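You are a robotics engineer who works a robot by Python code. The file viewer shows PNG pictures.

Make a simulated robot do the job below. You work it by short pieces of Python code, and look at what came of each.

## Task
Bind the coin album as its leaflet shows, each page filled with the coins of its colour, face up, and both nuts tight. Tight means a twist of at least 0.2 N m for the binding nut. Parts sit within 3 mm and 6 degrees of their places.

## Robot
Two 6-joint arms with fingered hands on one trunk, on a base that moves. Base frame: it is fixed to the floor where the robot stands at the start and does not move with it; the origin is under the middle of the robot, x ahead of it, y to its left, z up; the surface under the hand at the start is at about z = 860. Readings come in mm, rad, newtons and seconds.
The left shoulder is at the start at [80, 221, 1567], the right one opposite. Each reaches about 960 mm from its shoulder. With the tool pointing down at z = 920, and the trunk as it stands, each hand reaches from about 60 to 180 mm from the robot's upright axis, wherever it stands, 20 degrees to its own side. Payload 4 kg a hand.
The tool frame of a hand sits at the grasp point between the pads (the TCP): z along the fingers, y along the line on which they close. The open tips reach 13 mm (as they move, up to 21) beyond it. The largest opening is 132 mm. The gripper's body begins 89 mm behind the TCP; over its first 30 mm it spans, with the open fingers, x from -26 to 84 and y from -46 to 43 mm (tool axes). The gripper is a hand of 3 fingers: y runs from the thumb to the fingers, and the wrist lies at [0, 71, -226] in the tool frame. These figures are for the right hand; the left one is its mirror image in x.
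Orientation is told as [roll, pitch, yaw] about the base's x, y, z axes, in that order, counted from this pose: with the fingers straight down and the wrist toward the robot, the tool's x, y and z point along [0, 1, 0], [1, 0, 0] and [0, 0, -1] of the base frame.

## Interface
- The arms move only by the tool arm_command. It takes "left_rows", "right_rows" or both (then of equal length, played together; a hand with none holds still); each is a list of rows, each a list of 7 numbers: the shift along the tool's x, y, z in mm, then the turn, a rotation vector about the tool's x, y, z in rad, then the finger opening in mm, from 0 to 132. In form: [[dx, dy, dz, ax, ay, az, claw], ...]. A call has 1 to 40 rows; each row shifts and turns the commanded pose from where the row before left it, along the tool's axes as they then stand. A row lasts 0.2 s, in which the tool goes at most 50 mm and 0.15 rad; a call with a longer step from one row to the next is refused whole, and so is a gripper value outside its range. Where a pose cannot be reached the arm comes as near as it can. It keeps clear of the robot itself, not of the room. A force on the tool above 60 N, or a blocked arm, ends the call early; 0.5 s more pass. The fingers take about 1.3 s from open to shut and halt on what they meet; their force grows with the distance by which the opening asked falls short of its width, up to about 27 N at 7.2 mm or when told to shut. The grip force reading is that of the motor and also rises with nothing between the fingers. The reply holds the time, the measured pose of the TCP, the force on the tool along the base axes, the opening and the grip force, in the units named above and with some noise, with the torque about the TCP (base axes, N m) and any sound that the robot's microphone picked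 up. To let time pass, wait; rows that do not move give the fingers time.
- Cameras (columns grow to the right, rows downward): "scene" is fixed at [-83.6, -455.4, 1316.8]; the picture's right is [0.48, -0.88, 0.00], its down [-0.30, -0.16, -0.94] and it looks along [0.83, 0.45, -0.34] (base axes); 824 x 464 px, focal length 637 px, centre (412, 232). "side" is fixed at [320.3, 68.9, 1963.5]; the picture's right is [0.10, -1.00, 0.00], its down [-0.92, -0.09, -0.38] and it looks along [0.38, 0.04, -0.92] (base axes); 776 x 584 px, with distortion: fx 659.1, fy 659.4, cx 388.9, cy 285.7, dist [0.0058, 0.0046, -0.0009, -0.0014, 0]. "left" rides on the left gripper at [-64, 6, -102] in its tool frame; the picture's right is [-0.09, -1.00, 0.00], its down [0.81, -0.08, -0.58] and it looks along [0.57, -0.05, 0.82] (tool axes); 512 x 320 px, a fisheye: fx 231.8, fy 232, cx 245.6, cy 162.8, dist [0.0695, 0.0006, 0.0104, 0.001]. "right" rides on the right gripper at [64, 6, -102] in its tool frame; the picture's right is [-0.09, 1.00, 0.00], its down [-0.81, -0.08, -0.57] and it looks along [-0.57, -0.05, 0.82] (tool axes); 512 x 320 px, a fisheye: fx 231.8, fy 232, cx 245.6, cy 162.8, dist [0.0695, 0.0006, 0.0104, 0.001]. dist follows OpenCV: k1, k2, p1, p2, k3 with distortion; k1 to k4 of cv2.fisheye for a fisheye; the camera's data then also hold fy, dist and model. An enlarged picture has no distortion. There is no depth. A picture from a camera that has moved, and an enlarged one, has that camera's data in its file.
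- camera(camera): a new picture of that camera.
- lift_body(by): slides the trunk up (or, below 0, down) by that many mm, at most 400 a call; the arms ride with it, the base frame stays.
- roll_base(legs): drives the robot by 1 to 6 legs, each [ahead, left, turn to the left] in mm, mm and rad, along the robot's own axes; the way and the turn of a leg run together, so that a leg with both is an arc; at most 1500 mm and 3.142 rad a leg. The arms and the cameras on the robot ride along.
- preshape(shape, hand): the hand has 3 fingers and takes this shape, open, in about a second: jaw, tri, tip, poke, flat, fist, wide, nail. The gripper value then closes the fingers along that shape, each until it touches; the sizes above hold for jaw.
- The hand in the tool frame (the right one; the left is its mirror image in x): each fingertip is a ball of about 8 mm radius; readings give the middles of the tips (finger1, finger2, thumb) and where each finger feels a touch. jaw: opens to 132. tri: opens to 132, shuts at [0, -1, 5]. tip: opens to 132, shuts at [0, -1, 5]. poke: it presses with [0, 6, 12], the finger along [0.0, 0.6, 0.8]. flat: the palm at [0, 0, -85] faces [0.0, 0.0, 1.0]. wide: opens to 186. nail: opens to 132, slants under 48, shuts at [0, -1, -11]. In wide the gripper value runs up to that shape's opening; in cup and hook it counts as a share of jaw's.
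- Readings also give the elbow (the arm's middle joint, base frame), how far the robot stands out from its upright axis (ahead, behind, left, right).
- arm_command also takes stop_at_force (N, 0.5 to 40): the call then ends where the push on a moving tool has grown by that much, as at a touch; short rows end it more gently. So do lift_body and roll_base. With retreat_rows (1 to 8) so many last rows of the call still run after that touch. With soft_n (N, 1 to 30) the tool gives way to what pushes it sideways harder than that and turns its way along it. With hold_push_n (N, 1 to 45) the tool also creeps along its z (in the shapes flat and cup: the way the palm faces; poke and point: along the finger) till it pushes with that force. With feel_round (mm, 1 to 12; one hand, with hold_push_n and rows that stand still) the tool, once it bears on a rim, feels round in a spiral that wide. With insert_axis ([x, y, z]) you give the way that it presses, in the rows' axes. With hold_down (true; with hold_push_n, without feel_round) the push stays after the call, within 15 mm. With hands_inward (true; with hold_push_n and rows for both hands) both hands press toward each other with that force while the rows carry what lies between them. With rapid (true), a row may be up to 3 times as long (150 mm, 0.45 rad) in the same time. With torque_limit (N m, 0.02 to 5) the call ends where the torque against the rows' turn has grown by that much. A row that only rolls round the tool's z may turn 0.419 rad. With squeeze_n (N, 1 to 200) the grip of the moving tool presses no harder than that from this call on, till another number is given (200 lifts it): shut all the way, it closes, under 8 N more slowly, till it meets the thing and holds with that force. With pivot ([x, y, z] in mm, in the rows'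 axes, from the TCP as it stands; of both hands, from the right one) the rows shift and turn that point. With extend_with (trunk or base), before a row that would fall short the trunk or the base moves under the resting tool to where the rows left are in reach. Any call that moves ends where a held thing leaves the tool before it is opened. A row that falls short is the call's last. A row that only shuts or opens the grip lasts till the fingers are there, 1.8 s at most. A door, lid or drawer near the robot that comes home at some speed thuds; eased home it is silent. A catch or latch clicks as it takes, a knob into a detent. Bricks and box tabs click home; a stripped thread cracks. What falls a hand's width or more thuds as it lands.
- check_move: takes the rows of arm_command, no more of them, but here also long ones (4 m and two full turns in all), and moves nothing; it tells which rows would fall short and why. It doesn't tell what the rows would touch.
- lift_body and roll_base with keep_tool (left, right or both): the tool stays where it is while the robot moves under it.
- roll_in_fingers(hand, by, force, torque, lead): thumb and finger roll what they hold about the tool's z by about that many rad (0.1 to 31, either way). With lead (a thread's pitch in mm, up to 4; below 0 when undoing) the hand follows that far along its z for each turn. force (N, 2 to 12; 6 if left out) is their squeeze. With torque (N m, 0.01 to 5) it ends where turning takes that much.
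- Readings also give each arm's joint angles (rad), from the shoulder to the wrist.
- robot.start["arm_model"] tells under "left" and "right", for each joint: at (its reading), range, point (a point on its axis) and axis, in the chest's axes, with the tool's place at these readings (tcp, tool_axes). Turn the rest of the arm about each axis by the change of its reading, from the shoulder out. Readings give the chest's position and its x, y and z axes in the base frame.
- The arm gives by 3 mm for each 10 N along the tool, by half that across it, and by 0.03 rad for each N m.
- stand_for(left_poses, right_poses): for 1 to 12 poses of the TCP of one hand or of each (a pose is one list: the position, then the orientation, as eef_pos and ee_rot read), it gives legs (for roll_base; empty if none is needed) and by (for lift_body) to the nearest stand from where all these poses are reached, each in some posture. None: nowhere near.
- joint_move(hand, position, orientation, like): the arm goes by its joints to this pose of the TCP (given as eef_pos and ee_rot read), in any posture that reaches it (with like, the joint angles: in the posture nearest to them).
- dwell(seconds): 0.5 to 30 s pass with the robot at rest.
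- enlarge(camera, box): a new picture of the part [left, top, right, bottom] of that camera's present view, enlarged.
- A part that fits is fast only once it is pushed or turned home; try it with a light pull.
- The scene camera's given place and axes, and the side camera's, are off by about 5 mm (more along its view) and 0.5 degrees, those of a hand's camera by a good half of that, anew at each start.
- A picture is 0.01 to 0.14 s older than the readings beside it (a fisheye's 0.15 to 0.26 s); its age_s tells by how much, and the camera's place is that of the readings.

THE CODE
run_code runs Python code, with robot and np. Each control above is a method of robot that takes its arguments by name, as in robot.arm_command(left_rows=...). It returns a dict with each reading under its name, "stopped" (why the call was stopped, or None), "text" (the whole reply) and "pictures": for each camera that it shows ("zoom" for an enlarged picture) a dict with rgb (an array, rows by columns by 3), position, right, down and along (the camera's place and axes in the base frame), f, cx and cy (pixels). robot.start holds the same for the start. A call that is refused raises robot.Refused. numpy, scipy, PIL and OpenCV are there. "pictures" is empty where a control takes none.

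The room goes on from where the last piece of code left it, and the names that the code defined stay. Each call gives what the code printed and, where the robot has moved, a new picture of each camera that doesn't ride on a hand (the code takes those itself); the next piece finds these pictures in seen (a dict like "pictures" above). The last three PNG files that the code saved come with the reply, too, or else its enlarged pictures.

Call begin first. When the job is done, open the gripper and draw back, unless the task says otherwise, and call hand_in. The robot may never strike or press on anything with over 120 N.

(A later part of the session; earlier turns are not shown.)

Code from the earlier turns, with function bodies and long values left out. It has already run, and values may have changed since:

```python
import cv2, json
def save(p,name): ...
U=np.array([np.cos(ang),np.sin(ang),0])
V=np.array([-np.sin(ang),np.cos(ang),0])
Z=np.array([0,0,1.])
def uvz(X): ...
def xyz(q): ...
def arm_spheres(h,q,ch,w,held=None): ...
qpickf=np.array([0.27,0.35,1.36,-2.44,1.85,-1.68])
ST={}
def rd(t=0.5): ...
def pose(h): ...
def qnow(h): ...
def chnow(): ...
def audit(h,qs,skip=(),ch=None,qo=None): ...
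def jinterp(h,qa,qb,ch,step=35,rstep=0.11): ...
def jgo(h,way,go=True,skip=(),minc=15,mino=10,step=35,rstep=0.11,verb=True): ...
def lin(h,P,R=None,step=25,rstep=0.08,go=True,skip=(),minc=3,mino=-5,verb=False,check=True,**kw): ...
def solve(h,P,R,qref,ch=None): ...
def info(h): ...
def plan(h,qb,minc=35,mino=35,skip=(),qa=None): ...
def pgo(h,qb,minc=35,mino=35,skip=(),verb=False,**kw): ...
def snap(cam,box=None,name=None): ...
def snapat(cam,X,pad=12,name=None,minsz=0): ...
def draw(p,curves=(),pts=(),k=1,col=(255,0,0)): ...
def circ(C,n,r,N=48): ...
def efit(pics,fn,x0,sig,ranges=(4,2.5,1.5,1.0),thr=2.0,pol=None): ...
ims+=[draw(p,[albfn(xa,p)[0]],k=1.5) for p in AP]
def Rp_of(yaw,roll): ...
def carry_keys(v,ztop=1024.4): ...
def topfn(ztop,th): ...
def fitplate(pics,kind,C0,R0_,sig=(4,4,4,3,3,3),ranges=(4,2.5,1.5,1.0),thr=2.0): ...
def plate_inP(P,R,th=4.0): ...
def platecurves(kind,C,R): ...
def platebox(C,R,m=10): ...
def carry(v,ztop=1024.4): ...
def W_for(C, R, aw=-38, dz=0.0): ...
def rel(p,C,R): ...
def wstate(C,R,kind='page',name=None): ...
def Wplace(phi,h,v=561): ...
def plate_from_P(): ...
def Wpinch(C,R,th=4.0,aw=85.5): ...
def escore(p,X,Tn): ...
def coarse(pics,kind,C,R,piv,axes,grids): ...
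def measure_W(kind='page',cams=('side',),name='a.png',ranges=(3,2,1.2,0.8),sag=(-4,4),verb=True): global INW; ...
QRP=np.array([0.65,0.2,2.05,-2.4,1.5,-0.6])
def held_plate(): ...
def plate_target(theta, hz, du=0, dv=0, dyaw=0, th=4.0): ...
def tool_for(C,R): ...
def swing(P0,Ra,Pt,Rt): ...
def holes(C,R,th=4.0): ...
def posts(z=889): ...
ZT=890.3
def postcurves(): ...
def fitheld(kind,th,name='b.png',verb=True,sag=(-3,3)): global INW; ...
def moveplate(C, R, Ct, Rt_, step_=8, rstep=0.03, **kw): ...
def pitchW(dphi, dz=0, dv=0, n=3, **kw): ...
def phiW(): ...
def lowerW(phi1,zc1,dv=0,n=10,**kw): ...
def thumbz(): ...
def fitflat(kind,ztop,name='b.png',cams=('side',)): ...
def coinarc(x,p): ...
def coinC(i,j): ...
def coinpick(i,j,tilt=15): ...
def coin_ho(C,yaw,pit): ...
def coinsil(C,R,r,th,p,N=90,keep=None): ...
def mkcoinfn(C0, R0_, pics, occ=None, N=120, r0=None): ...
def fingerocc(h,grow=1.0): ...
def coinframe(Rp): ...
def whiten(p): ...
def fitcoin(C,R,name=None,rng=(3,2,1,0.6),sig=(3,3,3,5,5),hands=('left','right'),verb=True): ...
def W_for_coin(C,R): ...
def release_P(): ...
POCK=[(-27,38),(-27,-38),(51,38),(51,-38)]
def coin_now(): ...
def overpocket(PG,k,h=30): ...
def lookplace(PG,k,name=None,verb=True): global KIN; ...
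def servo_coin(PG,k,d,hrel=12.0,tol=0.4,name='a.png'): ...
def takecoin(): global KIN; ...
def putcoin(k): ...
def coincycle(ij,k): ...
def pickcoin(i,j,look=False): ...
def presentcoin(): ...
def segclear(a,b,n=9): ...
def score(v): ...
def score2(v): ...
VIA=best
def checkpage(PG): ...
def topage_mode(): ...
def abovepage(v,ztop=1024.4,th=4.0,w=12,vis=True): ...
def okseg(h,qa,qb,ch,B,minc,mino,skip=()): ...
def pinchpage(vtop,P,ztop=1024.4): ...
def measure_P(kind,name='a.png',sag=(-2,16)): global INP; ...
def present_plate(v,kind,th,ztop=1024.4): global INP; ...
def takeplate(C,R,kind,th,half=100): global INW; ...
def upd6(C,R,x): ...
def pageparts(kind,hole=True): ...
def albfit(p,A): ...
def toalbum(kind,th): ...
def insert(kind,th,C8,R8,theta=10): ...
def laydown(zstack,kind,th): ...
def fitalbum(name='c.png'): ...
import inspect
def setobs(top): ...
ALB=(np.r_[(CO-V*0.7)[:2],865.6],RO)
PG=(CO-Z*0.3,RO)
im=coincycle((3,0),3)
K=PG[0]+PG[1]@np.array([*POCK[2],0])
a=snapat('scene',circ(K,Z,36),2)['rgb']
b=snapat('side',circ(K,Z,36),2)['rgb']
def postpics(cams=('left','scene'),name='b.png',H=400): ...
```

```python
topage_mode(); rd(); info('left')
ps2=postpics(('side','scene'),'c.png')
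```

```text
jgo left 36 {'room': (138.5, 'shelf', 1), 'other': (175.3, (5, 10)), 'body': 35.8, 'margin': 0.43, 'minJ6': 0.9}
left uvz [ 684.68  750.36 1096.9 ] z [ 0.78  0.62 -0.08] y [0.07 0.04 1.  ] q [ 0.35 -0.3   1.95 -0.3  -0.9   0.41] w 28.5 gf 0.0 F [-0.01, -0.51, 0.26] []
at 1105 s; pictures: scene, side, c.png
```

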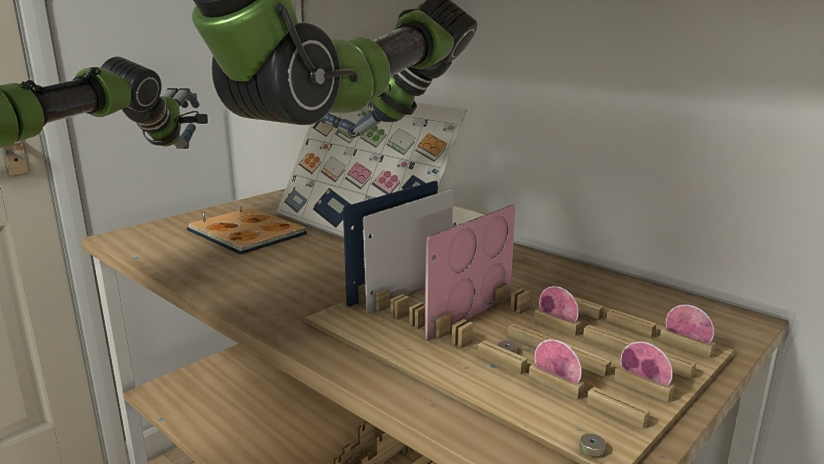

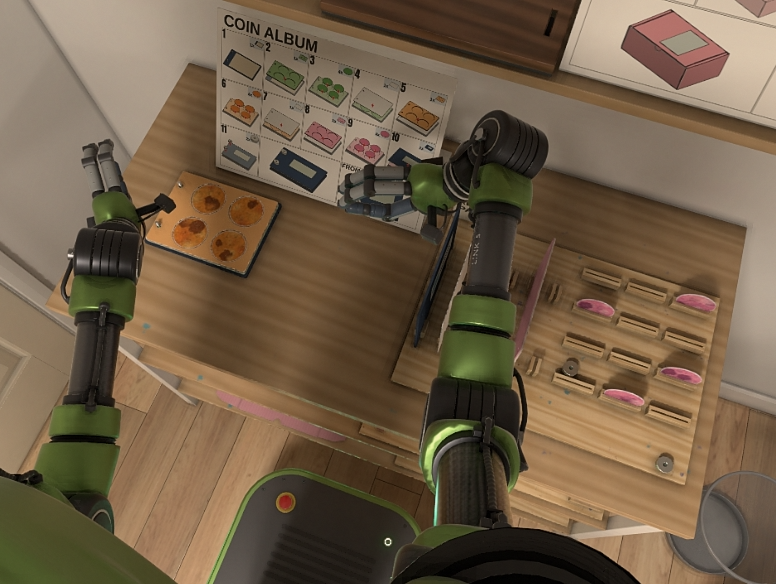

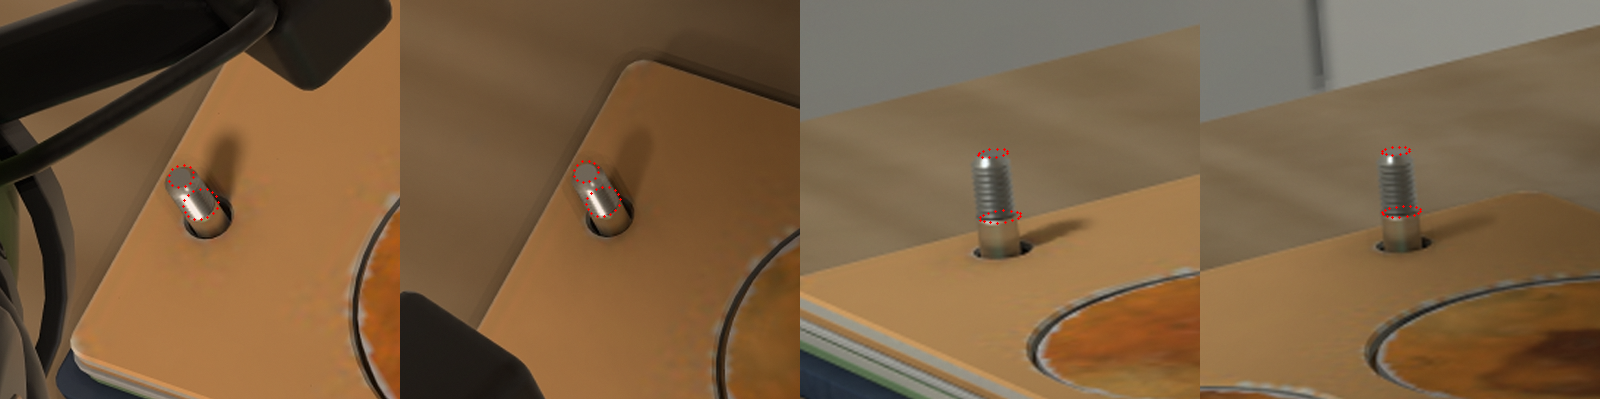

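```python
ALB=(ALB[0]+V*0.15,ALB[1])
x,P=abovepage(181,1024.4,1.3,w=10)
```

```text
Traceback (most recent call last):
  File "code103", line 2, in <module>
    x,P=abovepage(181,1024.4,1.3,w=10)
        ~~~~~~~~~^^^^^^^^^^^^^^^^^^^^^
  File "code75", line 9, in abovepage
    q=solve('right',xyz([730,v,ztop+50]),Rp_of(-90,-8),qpickf); pgo('right',q,minc=25,verb=True); grip('right',w)
                                                                ~~~^^^^^^^^^^^^^^^^^^^^^^^^^^^^^
RuntimeError: no path
at 1105 s; pictures: none, as the robot has not moved
```

```python
q=solve('right',xyz([730,181,1024.4+50]),Rp_of(-90,-8),qpickf); print(q,qpickf,qnow('right'))
print(audit('right',[q])); print(audit('right',[qnow('right')])); print(audit('right',jinterp('right',[q])) if False else '')
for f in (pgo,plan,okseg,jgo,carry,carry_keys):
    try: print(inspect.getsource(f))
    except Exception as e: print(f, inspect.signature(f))
print(VIA,QRP)
```

```text
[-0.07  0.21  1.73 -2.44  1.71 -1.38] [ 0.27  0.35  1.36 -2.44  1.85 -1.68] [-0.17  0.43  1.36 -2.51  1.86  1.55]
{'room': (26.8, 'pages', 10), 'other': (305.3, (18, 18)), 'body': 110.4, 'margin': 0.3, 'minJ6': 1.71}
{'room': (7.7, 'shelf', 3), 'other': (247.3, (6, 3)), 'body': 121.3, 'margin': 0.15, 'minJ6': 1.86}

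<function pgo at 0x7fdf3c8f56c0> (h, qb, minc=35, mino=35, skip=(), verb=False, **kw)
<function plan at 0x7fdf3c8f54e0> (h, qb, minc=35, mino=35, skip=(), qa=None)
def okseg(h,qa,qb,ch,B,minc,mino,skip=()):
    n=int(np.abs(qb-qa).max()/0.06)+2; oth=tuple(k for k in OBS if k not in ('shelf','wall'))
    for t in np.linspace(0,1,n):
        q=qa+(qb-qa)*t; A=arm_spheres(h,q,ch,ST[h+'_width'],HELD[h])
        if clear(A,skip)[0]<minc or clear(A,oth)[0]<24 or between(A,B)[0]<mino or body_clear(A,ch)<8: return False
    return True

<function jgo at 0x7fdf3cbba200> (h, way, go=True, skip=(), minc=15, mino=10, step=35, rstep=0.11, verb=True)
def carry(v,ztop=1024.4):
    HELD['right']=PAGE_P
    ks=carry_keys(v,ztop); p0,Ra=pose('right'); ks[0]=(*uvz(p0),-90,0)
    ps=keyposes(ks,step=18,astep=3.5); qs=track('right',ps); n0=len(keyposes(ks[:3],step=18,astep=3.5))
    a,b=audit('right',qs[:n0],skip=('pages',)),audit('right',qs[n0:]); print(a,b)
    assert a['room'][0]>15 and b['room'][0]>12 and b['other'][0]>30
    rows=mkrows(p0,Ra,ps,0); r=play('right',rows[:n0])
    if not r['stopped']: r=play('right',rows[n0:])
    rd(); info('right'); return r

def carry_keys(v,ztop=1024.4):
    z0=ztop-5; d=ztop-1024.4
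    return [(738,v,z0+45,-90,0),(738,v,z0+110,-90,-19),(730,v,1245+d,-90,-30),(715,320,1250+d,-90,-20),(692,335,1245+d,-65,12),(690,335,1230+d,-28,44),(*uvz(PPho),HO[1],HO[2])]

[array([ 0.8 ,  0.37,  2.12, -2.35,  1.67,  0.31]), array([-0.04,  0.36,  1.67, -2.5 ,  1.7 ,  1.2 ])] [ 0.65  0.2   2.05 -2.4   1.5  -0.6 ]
at 1105 s; pictures: none, as the robot has not moved
```

```python
P,R=pose('right'); info('right'); lin('right',P+xyz([-45,0,-25]),minc=0); rd(); print(audit('right',[qnow('right')]))
x,P=abovepage(181,1024.4,1.3,w=10)
```

```text
right uvz [ 713.31  357.05 1152.6 ] z [-0.34  0.91 -0.25] y [-0.08  0.24  0.97] q [-0.17  0.43  1.36 -2.51  1.86  1.55] w 16.5 gf 0.0 F [-0.11, 0.04, -0.04] []
{'room': (58.4, 'shelf', 3), 'other': (225.4, (6, 3)), 'body': 107.8, 'margin': 0.16, 'minJ6': 1.84}
jgo right 35 {'room': (26.8, 'pages', 10), 'other': (226.4, (6, 3)), 'body': 107.8, 'margin': 0.17, 'minJ6': 1.68}
[180.94   1.65] 9 1.11 tcp [ 740.47  180.99 1041.14] tips [168.58 168.41 195.09]
at 1116 s; pictures: scene, side, c.png
```

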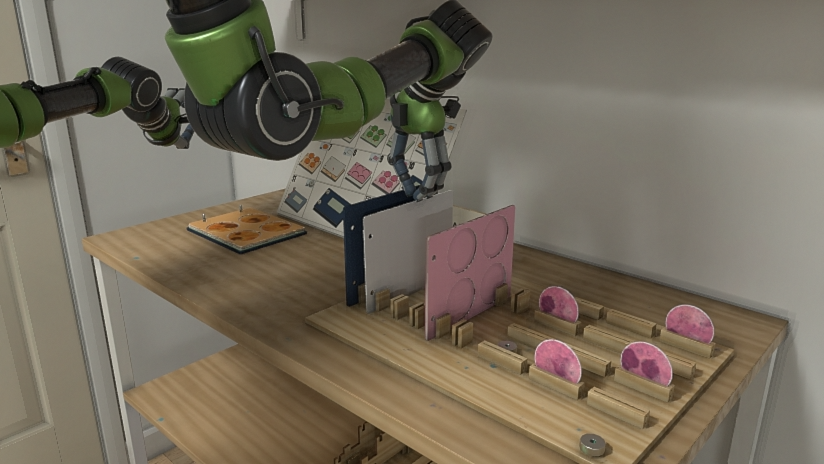

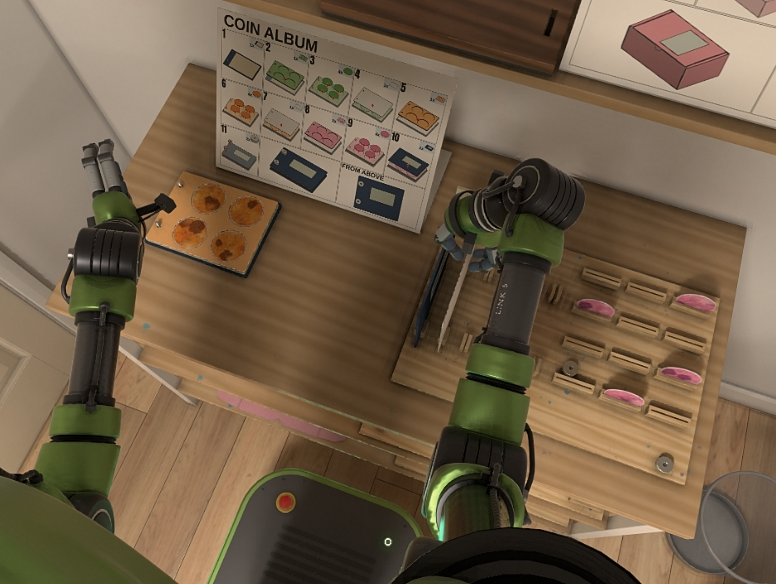

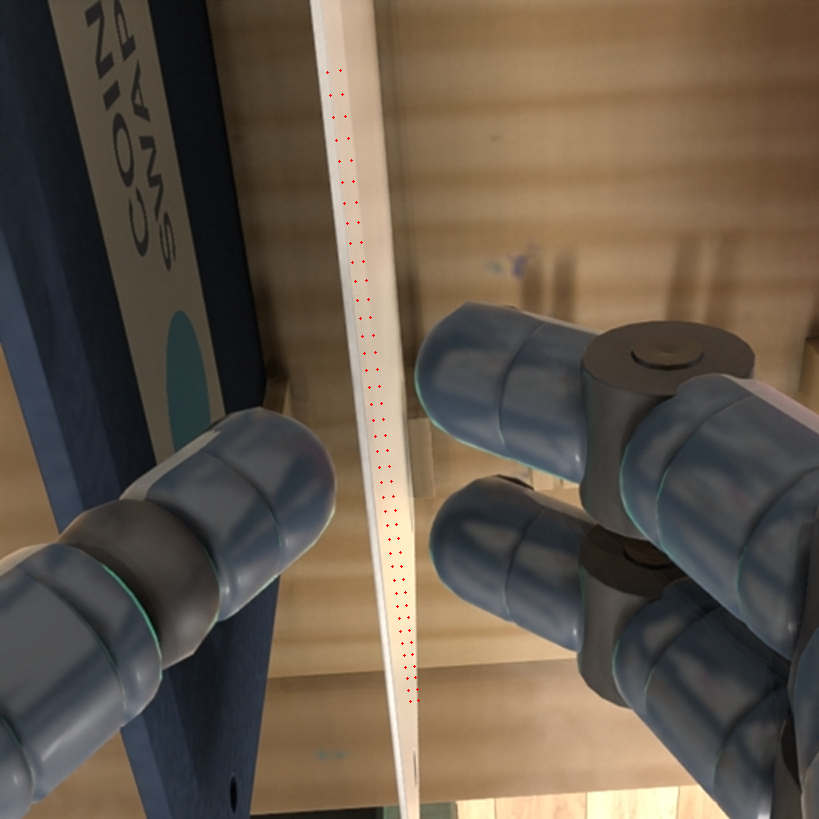

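```python
p=snap('right',[170,60,330,220])
for v0 in (182.5,183):
    x,inf=efit([p],topfn(1024.4,1.3),[v0,0],[2,1],ranges=(0.9,0.6,0.4)); print(x,inf['inl'],inf['med'])
save(draw(p,[topfn(1024.4,1.3)(x,p)[0]],k=1.6),'c.png')
S=arm_spheres('right',qnow('right'),chnow(),ST['right_width'],None)
A=np.c_[uvz(S[:,:3]),S[:,3]]; A[:,2]-=P[2]-1018.8; A[:,1]+=1.5
for s in A:
    if s[2]<1120 and s[1]>185: print(s.round(1), 'gap to cover', (np.hypot(max(0,218-s[1]),max(0,s[2]-1030.4))-s[3]).round(1))
save(snapat('scene',np.array([xyz([700,160,1000]),xyz([780,240,1110]),xyz([700,240,1000]),xyz([780,160,1110])]),2)['rgb'],'a.png')
```

```text
[183.11  -0.77] 63 0.23
[183.11  -0.77] 63 0.23
[ 735.7  197.2 1016.6    9. ] gap to cover 11.8
[ 735.5  210.4 1037.6   11. ] gap to cover -0.6
[ 735.3  221.3 1063.5   14. ] gap to cover 19.1
[ 735.   214.8 1089.6   12. ] gap to cover 47.2
at 1116 s; pictures: c.png, a.png
```

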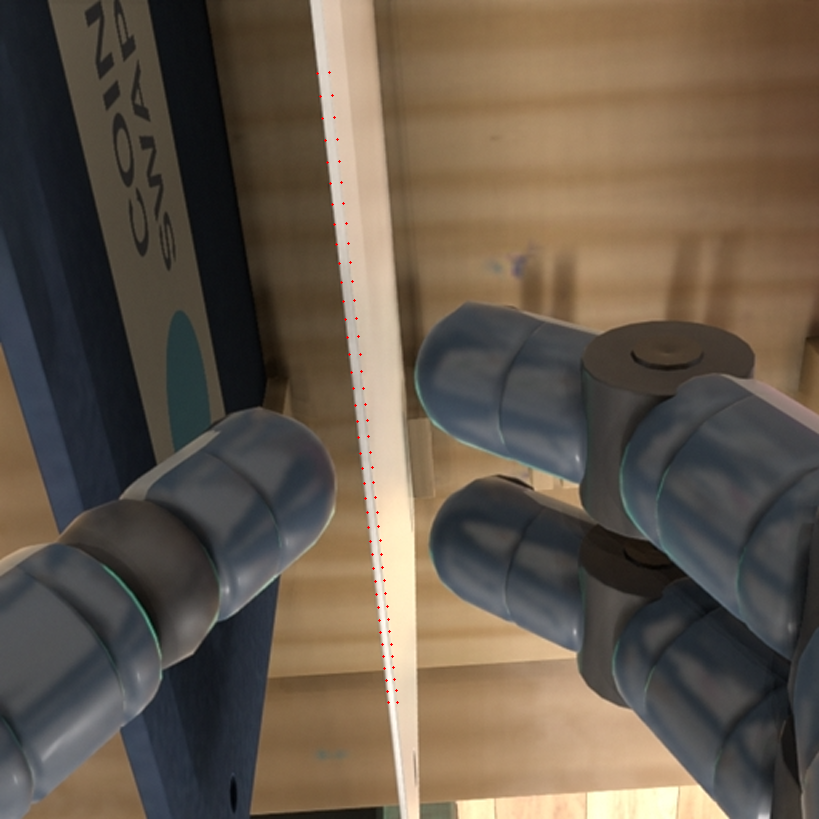

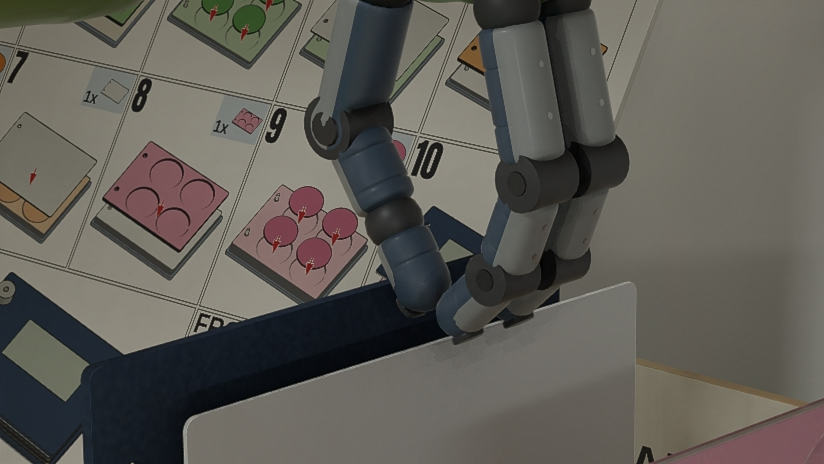

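```python
p=snap('right',[130,60,330,260]); xc,inf=efit([p],topfn(1030.4,4.0),[222,0],[2,1],ranges=(2.5,1.5,0.8)); print('cover top',xc,inf['inl'],inf['med'])
pinchpage(181.6,P,1024.4)
```

```text
cover top [221.07  -0.83] 55 0.2
right uvz [ 740.42  180.27 1019.7 ] z [ 0.01 -0.   -1.  ] y [-0. -1.  0.] q [-0.07  0.28  1.49 -2.44  1.67 -1.4 ] w 0.0 gf 26.7 F [-0.03, -0.57, -0.06] [('right_touch', [[10.8, 0.0, 4.7], [-10.2, -0.1, 5.0], [0.2, -1.4, 3.5]])]
right uvz [ 739.2   180.58 1067.6 ] z [ 0.01  0.   -1.  ] y [-0. -1. -0.] q [-0.07  0.29  1.61 -2.43  1.77 -1.31] w 0.0 gf 27.2 F [-0.19, -0.16, -0.5] [('right_touch', [[11.7, 0.6, 3.9], [-11.7, 0.7, 4.1], [0.0, -1.2, 3.0]])]
at 1123 s; pictures: scene, side, a.png
```

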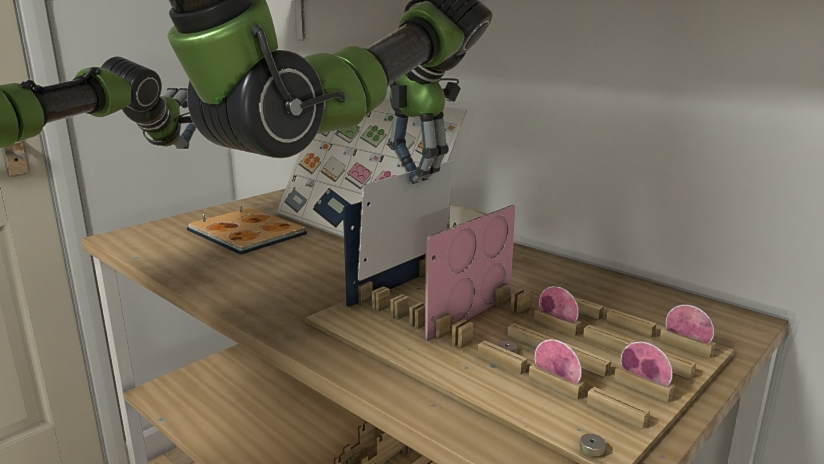

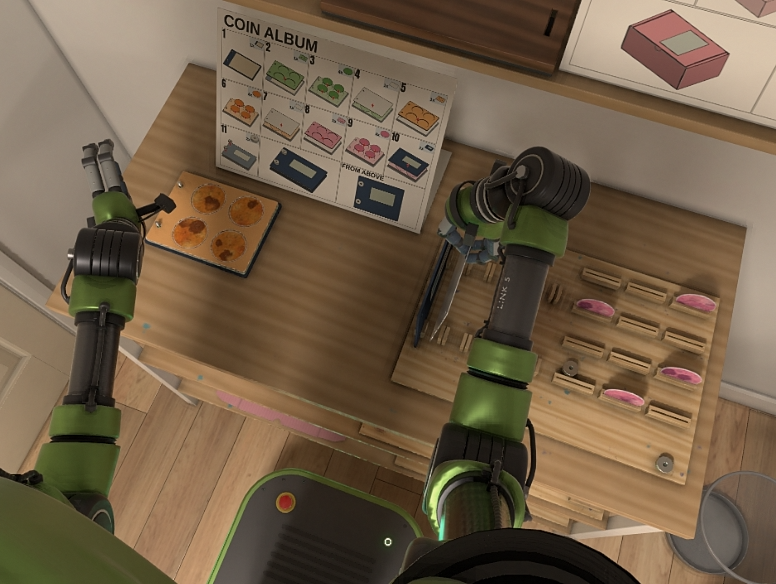

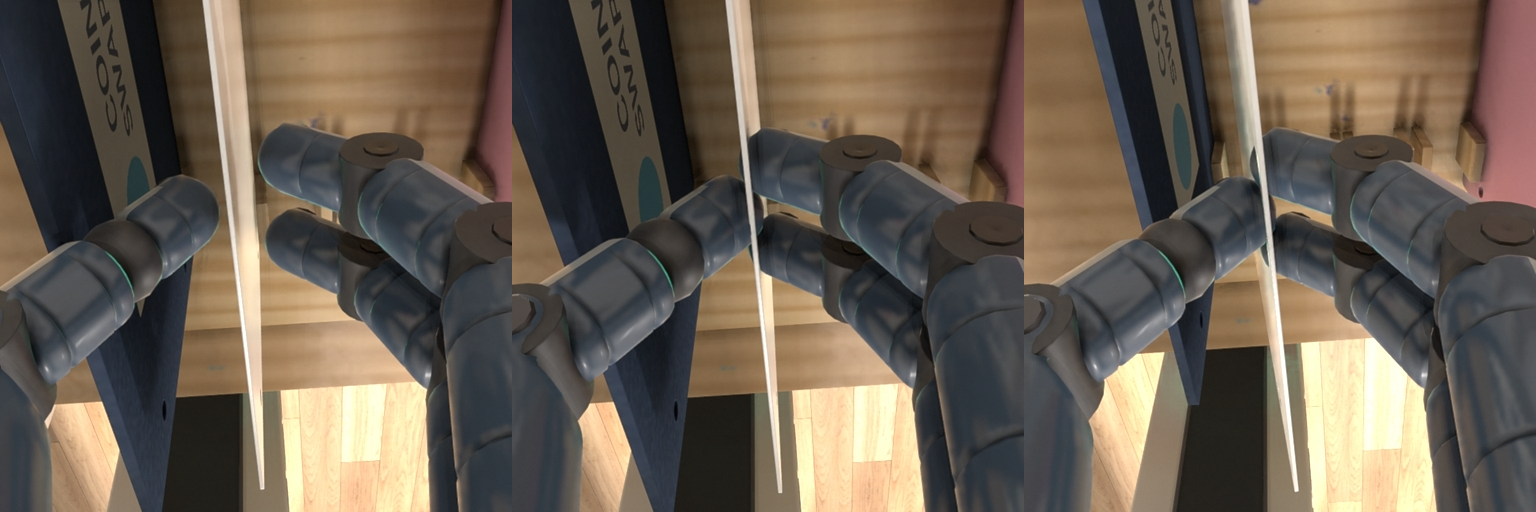

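```python
C6,R6=present_plate(181,'sheet',1.3,1024.4)
```

```text
{'room': (24.1, 'sign', 43), 'other': (303.6, (45, 19)), 'body': 105.7, 'margin': 0.22, 'minJ6': 1.68} {'room': (24.0, 'pages', 24), 'other': (88.4, (24, 3)), 'body': 68.7, 'margin': 0.15, 'minJ6': 1.0}
right uvz [ 693.51  333.53 1194.4 ] z [ 0.07  0.86 -0.51] y [-1.    0.08  0.  ] q [-0.18 -0.01  2.04 -2.55  1.    0.64] w 0.0 gf 27.2 F [-0.14, 0.24, -0.41] [('right_touch', [[11.2, -0.1, 4.3], [-11.8, -0.4, 4.0], [-0.2, -0.6, 3.4]])]
right uvz [ 765.9   349.51 1126.3 ] z [-0.    1.    0.08] y [-0.01 -0.08  1.  ] q [-0.08  0.37  1.16 -2.18  1.48  1.57] w 0.0 gf 27.0 F [-0.19, -0.01, -0.47] [('right_touch', [[12.6, 0.1, 3.1], [-11.1, 0.2, 3.8], [-0.5, -1.4, 3.5]])]
coarse (np.float64(10.0), np.float64(0.0)) [ 0.89  0.54  0.31 -2.3   0.21  0.63] 179 200 0.12 tips on page [[23.1, 68.1, 5.7], [-1.0, 68.6, 5.7], [10.9, 66.9, -6.3]]
at 1145 s; pictures: scene, side, a.png
```

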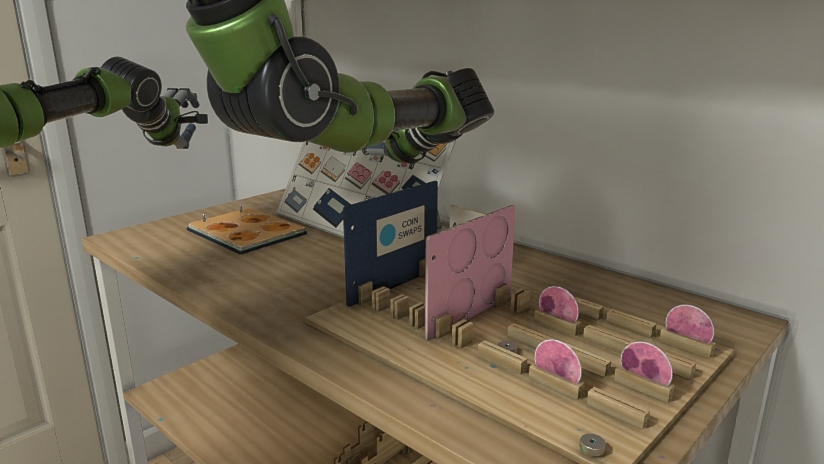

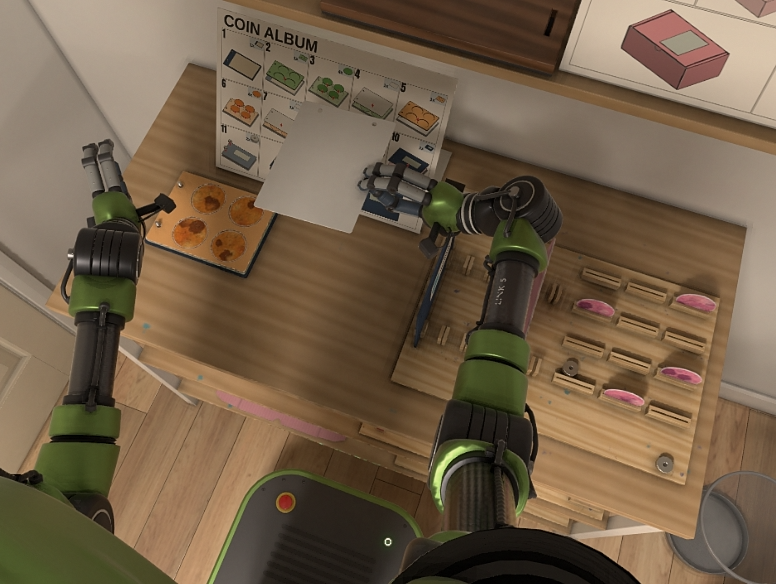

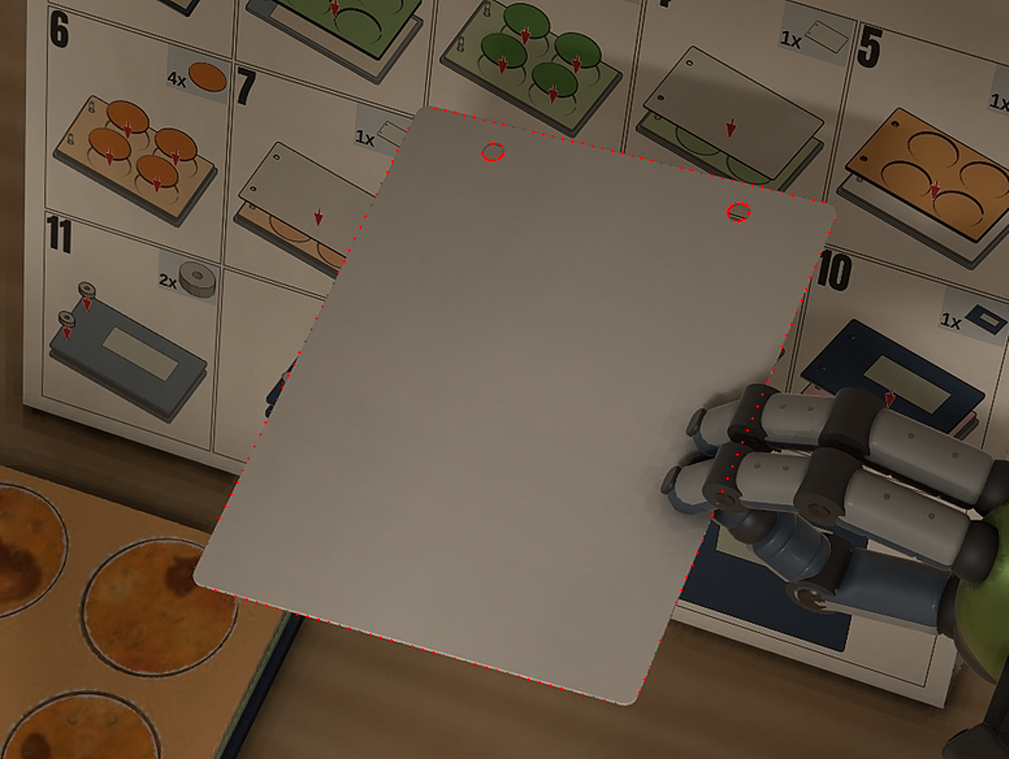

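```python
C7,R7=takeplate(C6,R6,'sheet',1.3)
```

```text
height fix 0.3725953813692323
edge fix [ 0.91 -0.74] 56
left uvz [ 688.96  419.78 1122.5 ] z [1.   0.01 0.01] y [-0.01  0.07  1.  ] q [-0.45 -0.42  2.05 -0.42 -0.83  0.65] w 0.2 gf 26.6 F [1.43, -1.61, 0.34] [('left_touch', [[-10.4, 0.8, 5.3], [11.3, 0.4, 3.8], [0.5, 0.0, 2.9]])]
coarse (np.float64(10.5), np.float64(0.5)) [1.22 0.37 0.47 1.39 0.47 0.05] 181 200 0.18 sag deg 10.39 tips on page [[82.5, 12.5, 6.2], [81.9, -11.9, 6.5], [81.4, 0.2, -5.7]]
at 1163 s; pictures: scene, side, b.png, a.png
```

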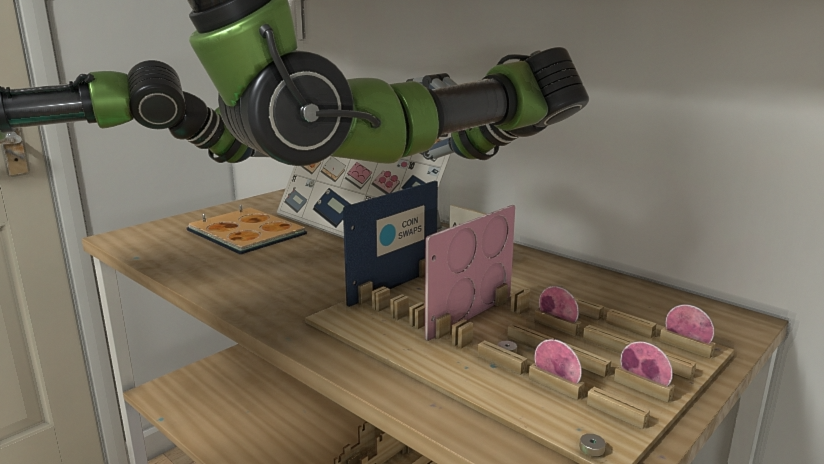

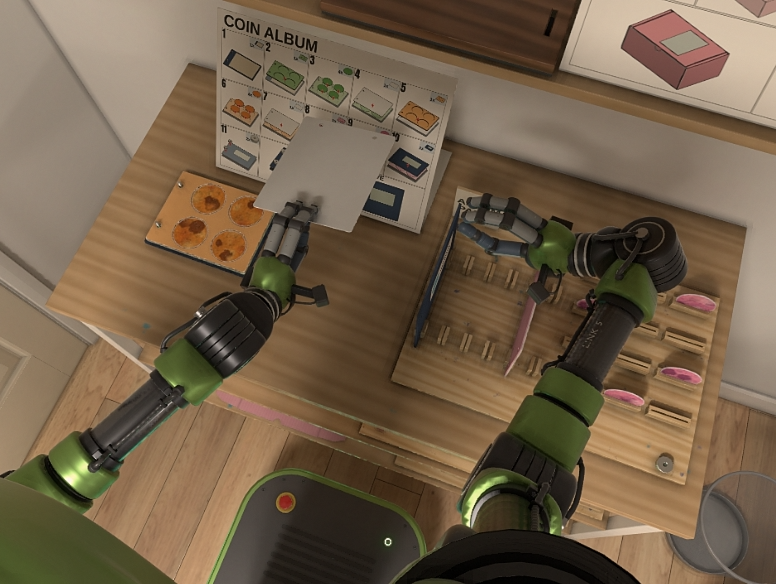

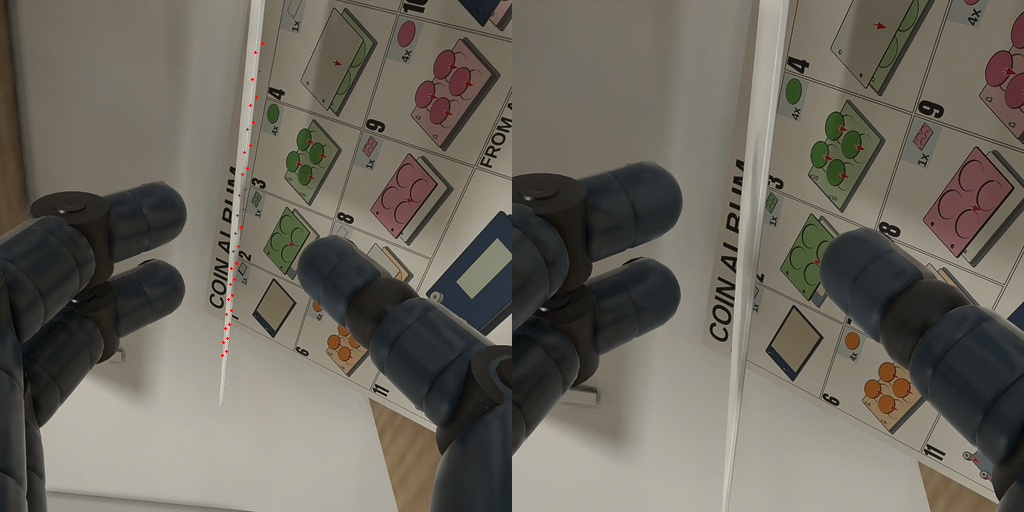

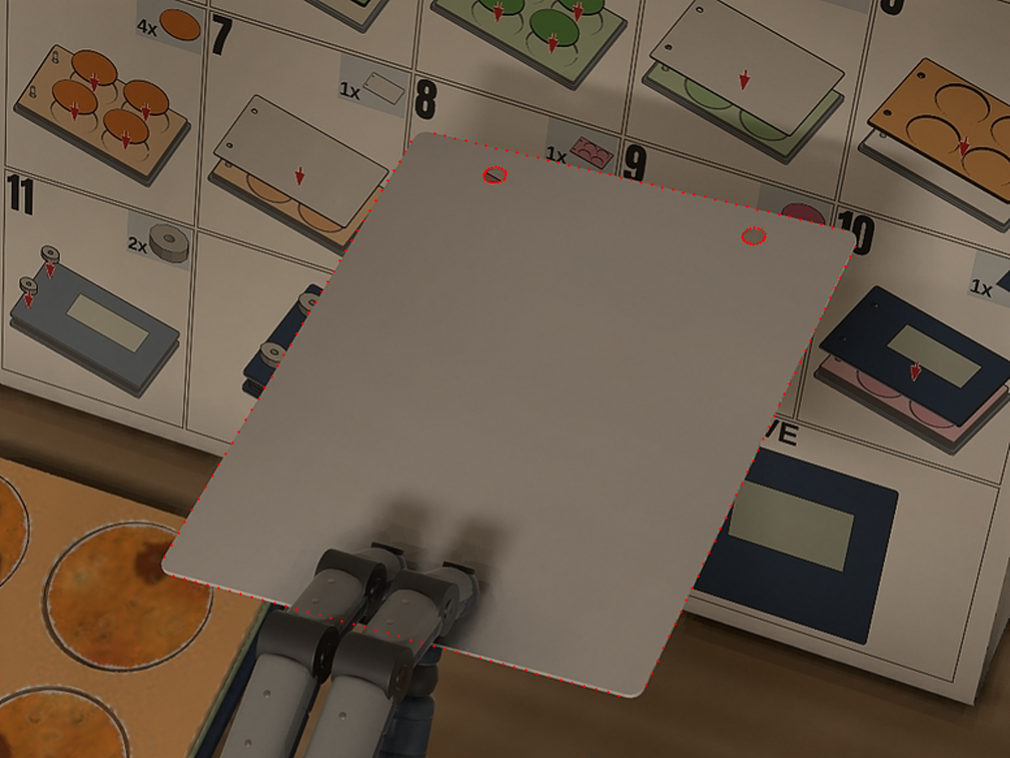

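```python
C8,R8,d=toalbum('sheet',1.3); info('left')
```

```text
{'room': (18.1, 'posts', 23), 'other': (221.3, (3, 20)), 'body': 54.7, 'margin': 0.2, 'minJ6': 1.18}
inl 293 320 0.11 sag 10.1 tilt 9.5 holes-posts [[2.98, 0.31, 26.29], [2.97, -0.3, 25.75]]
left uvz [733.23 570.79 945.8 ] z [0.02 1.   0.01] y [ 0.   -0.01  1.  ] q [-0.35  0.41  0.87 -0.82 -1.64  2.  ] w 0.2 gf 27.1 F [-0.01, -0.26, -0.04] [('left_touch', [[-11.0, 1.4, 3.7], [10.7, 0.8, 2.9], [-0.7, 0.0, 4.8]])]
at 1185 s; pictures: scene, side, c.png, b.png
```

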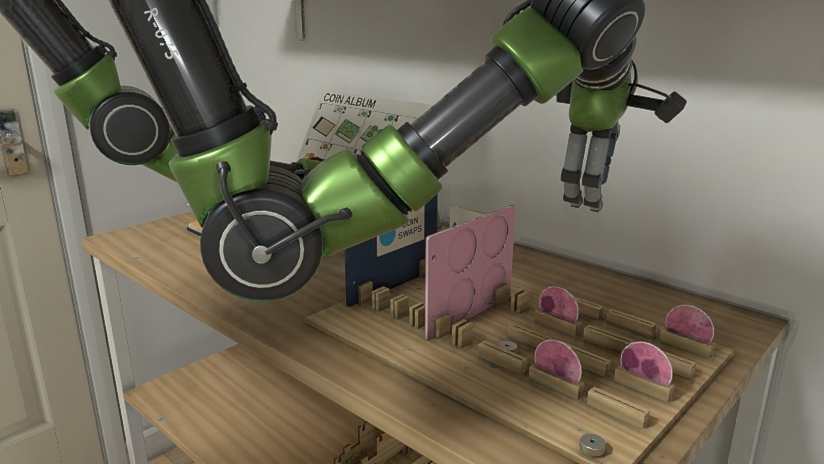

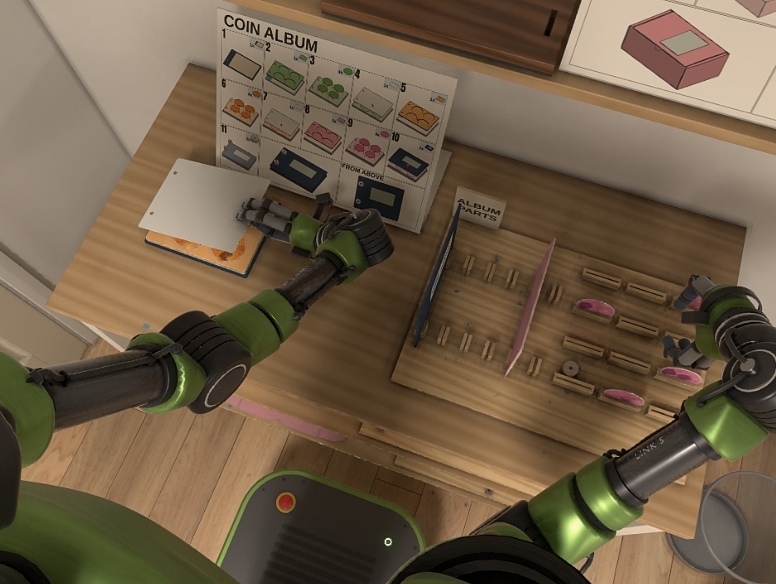

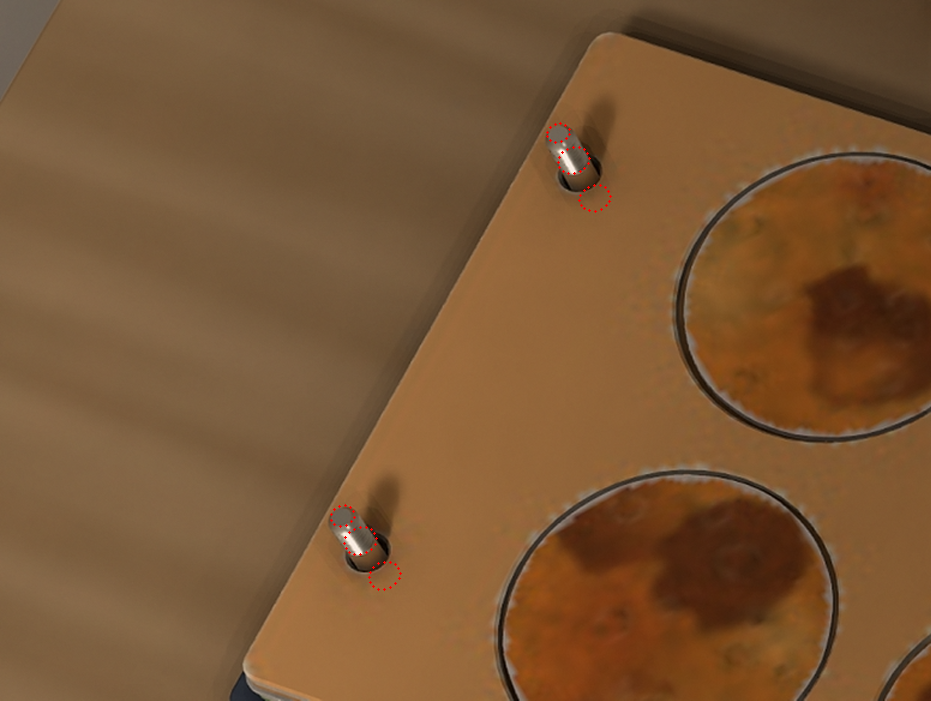

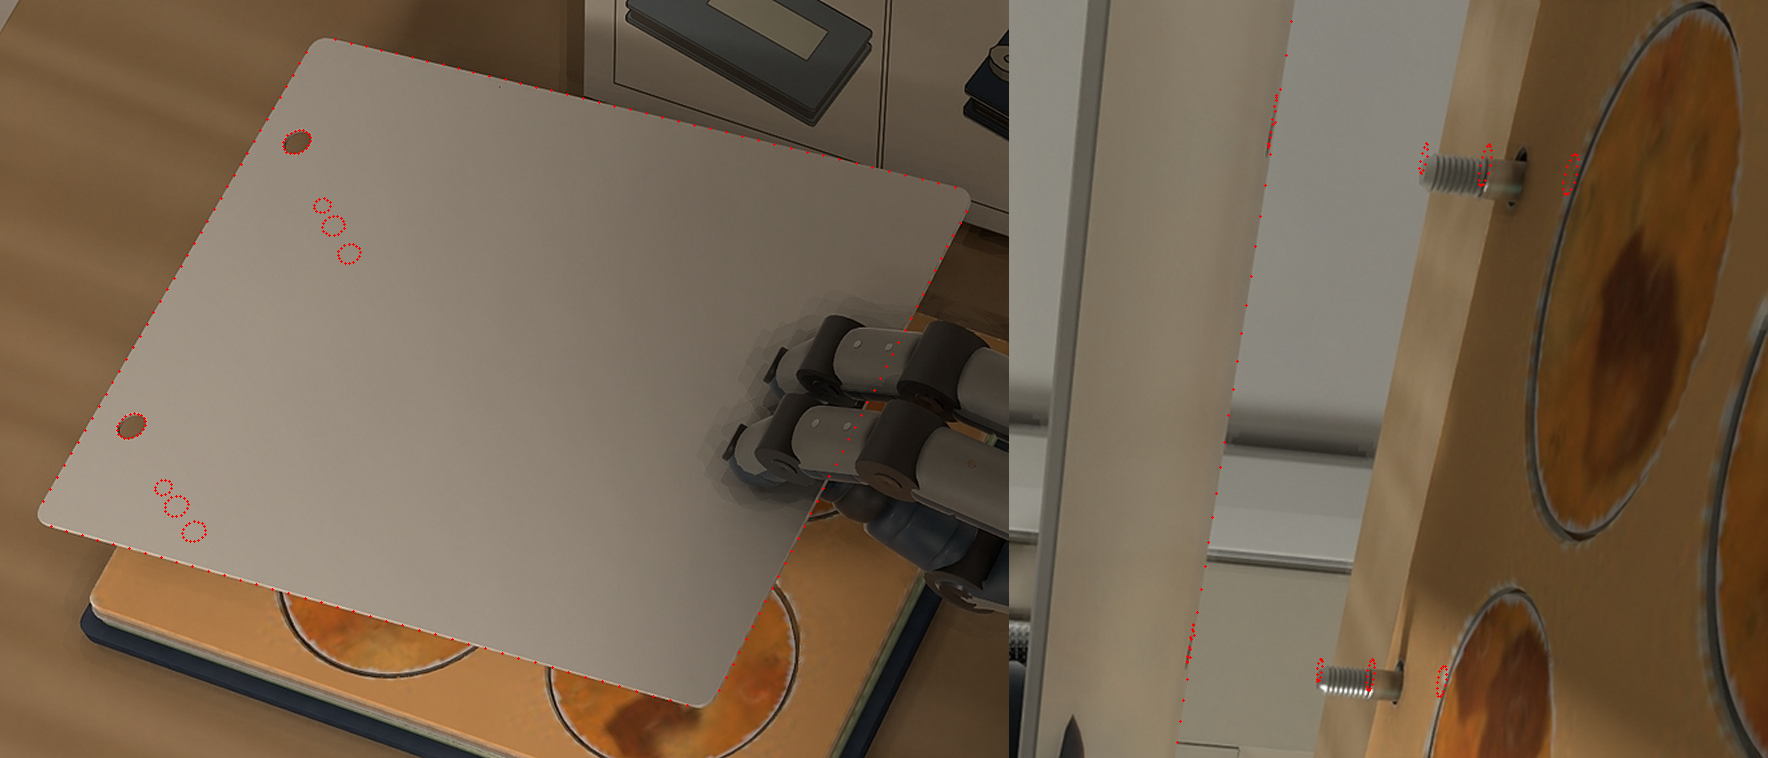

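```python
C8,R8,d=insert('sheet',1.3,C8,R8,theta=10.0); info('left')
```

```text
inl 285 320 0.12 sag 10.2 tilt 10.4 holes-posts [[0.06, 0.02, 7.16], [0.06, 0.12, 6.91]]
inl 288 320 0.1 sag 10.1 tilt 10.1 holes-posts [[-0.16, -0.14, 3.14], [-0.16, -0.05, 3.33]]
inl 284 320 0.08 sag 10.1 tilt 10.1 holes-posts [[-0.35, -0.38, -2.06], [-0.35, -0.31, -1.92]]
inl 271 320 0.13 sag 10.1 tilt 11.3 holes-posts [[0.14, -0.54, -6.77], [0.14, -0.45, -6.82]]
pinch height 57.90000000000009 phi 1.245778648788424
left uvz [732.09 572.05 919.2 ] z [ 0.02  1.   -0.02] y [-0.    0.02  1.  ] q [-0.35  0.44  0.76 -0.79 -1.56  2.07] w 0.2 gf 27.2 F [-0.36, -0.1, -0.18] [('left_touch', [[-11.4, 0.4, 3.4], [10.9, 1.0, 2.6], [-0.5, 0.2, 4.5]])]
at 1191 s; pictures: scene, side, a.png, b.png
```

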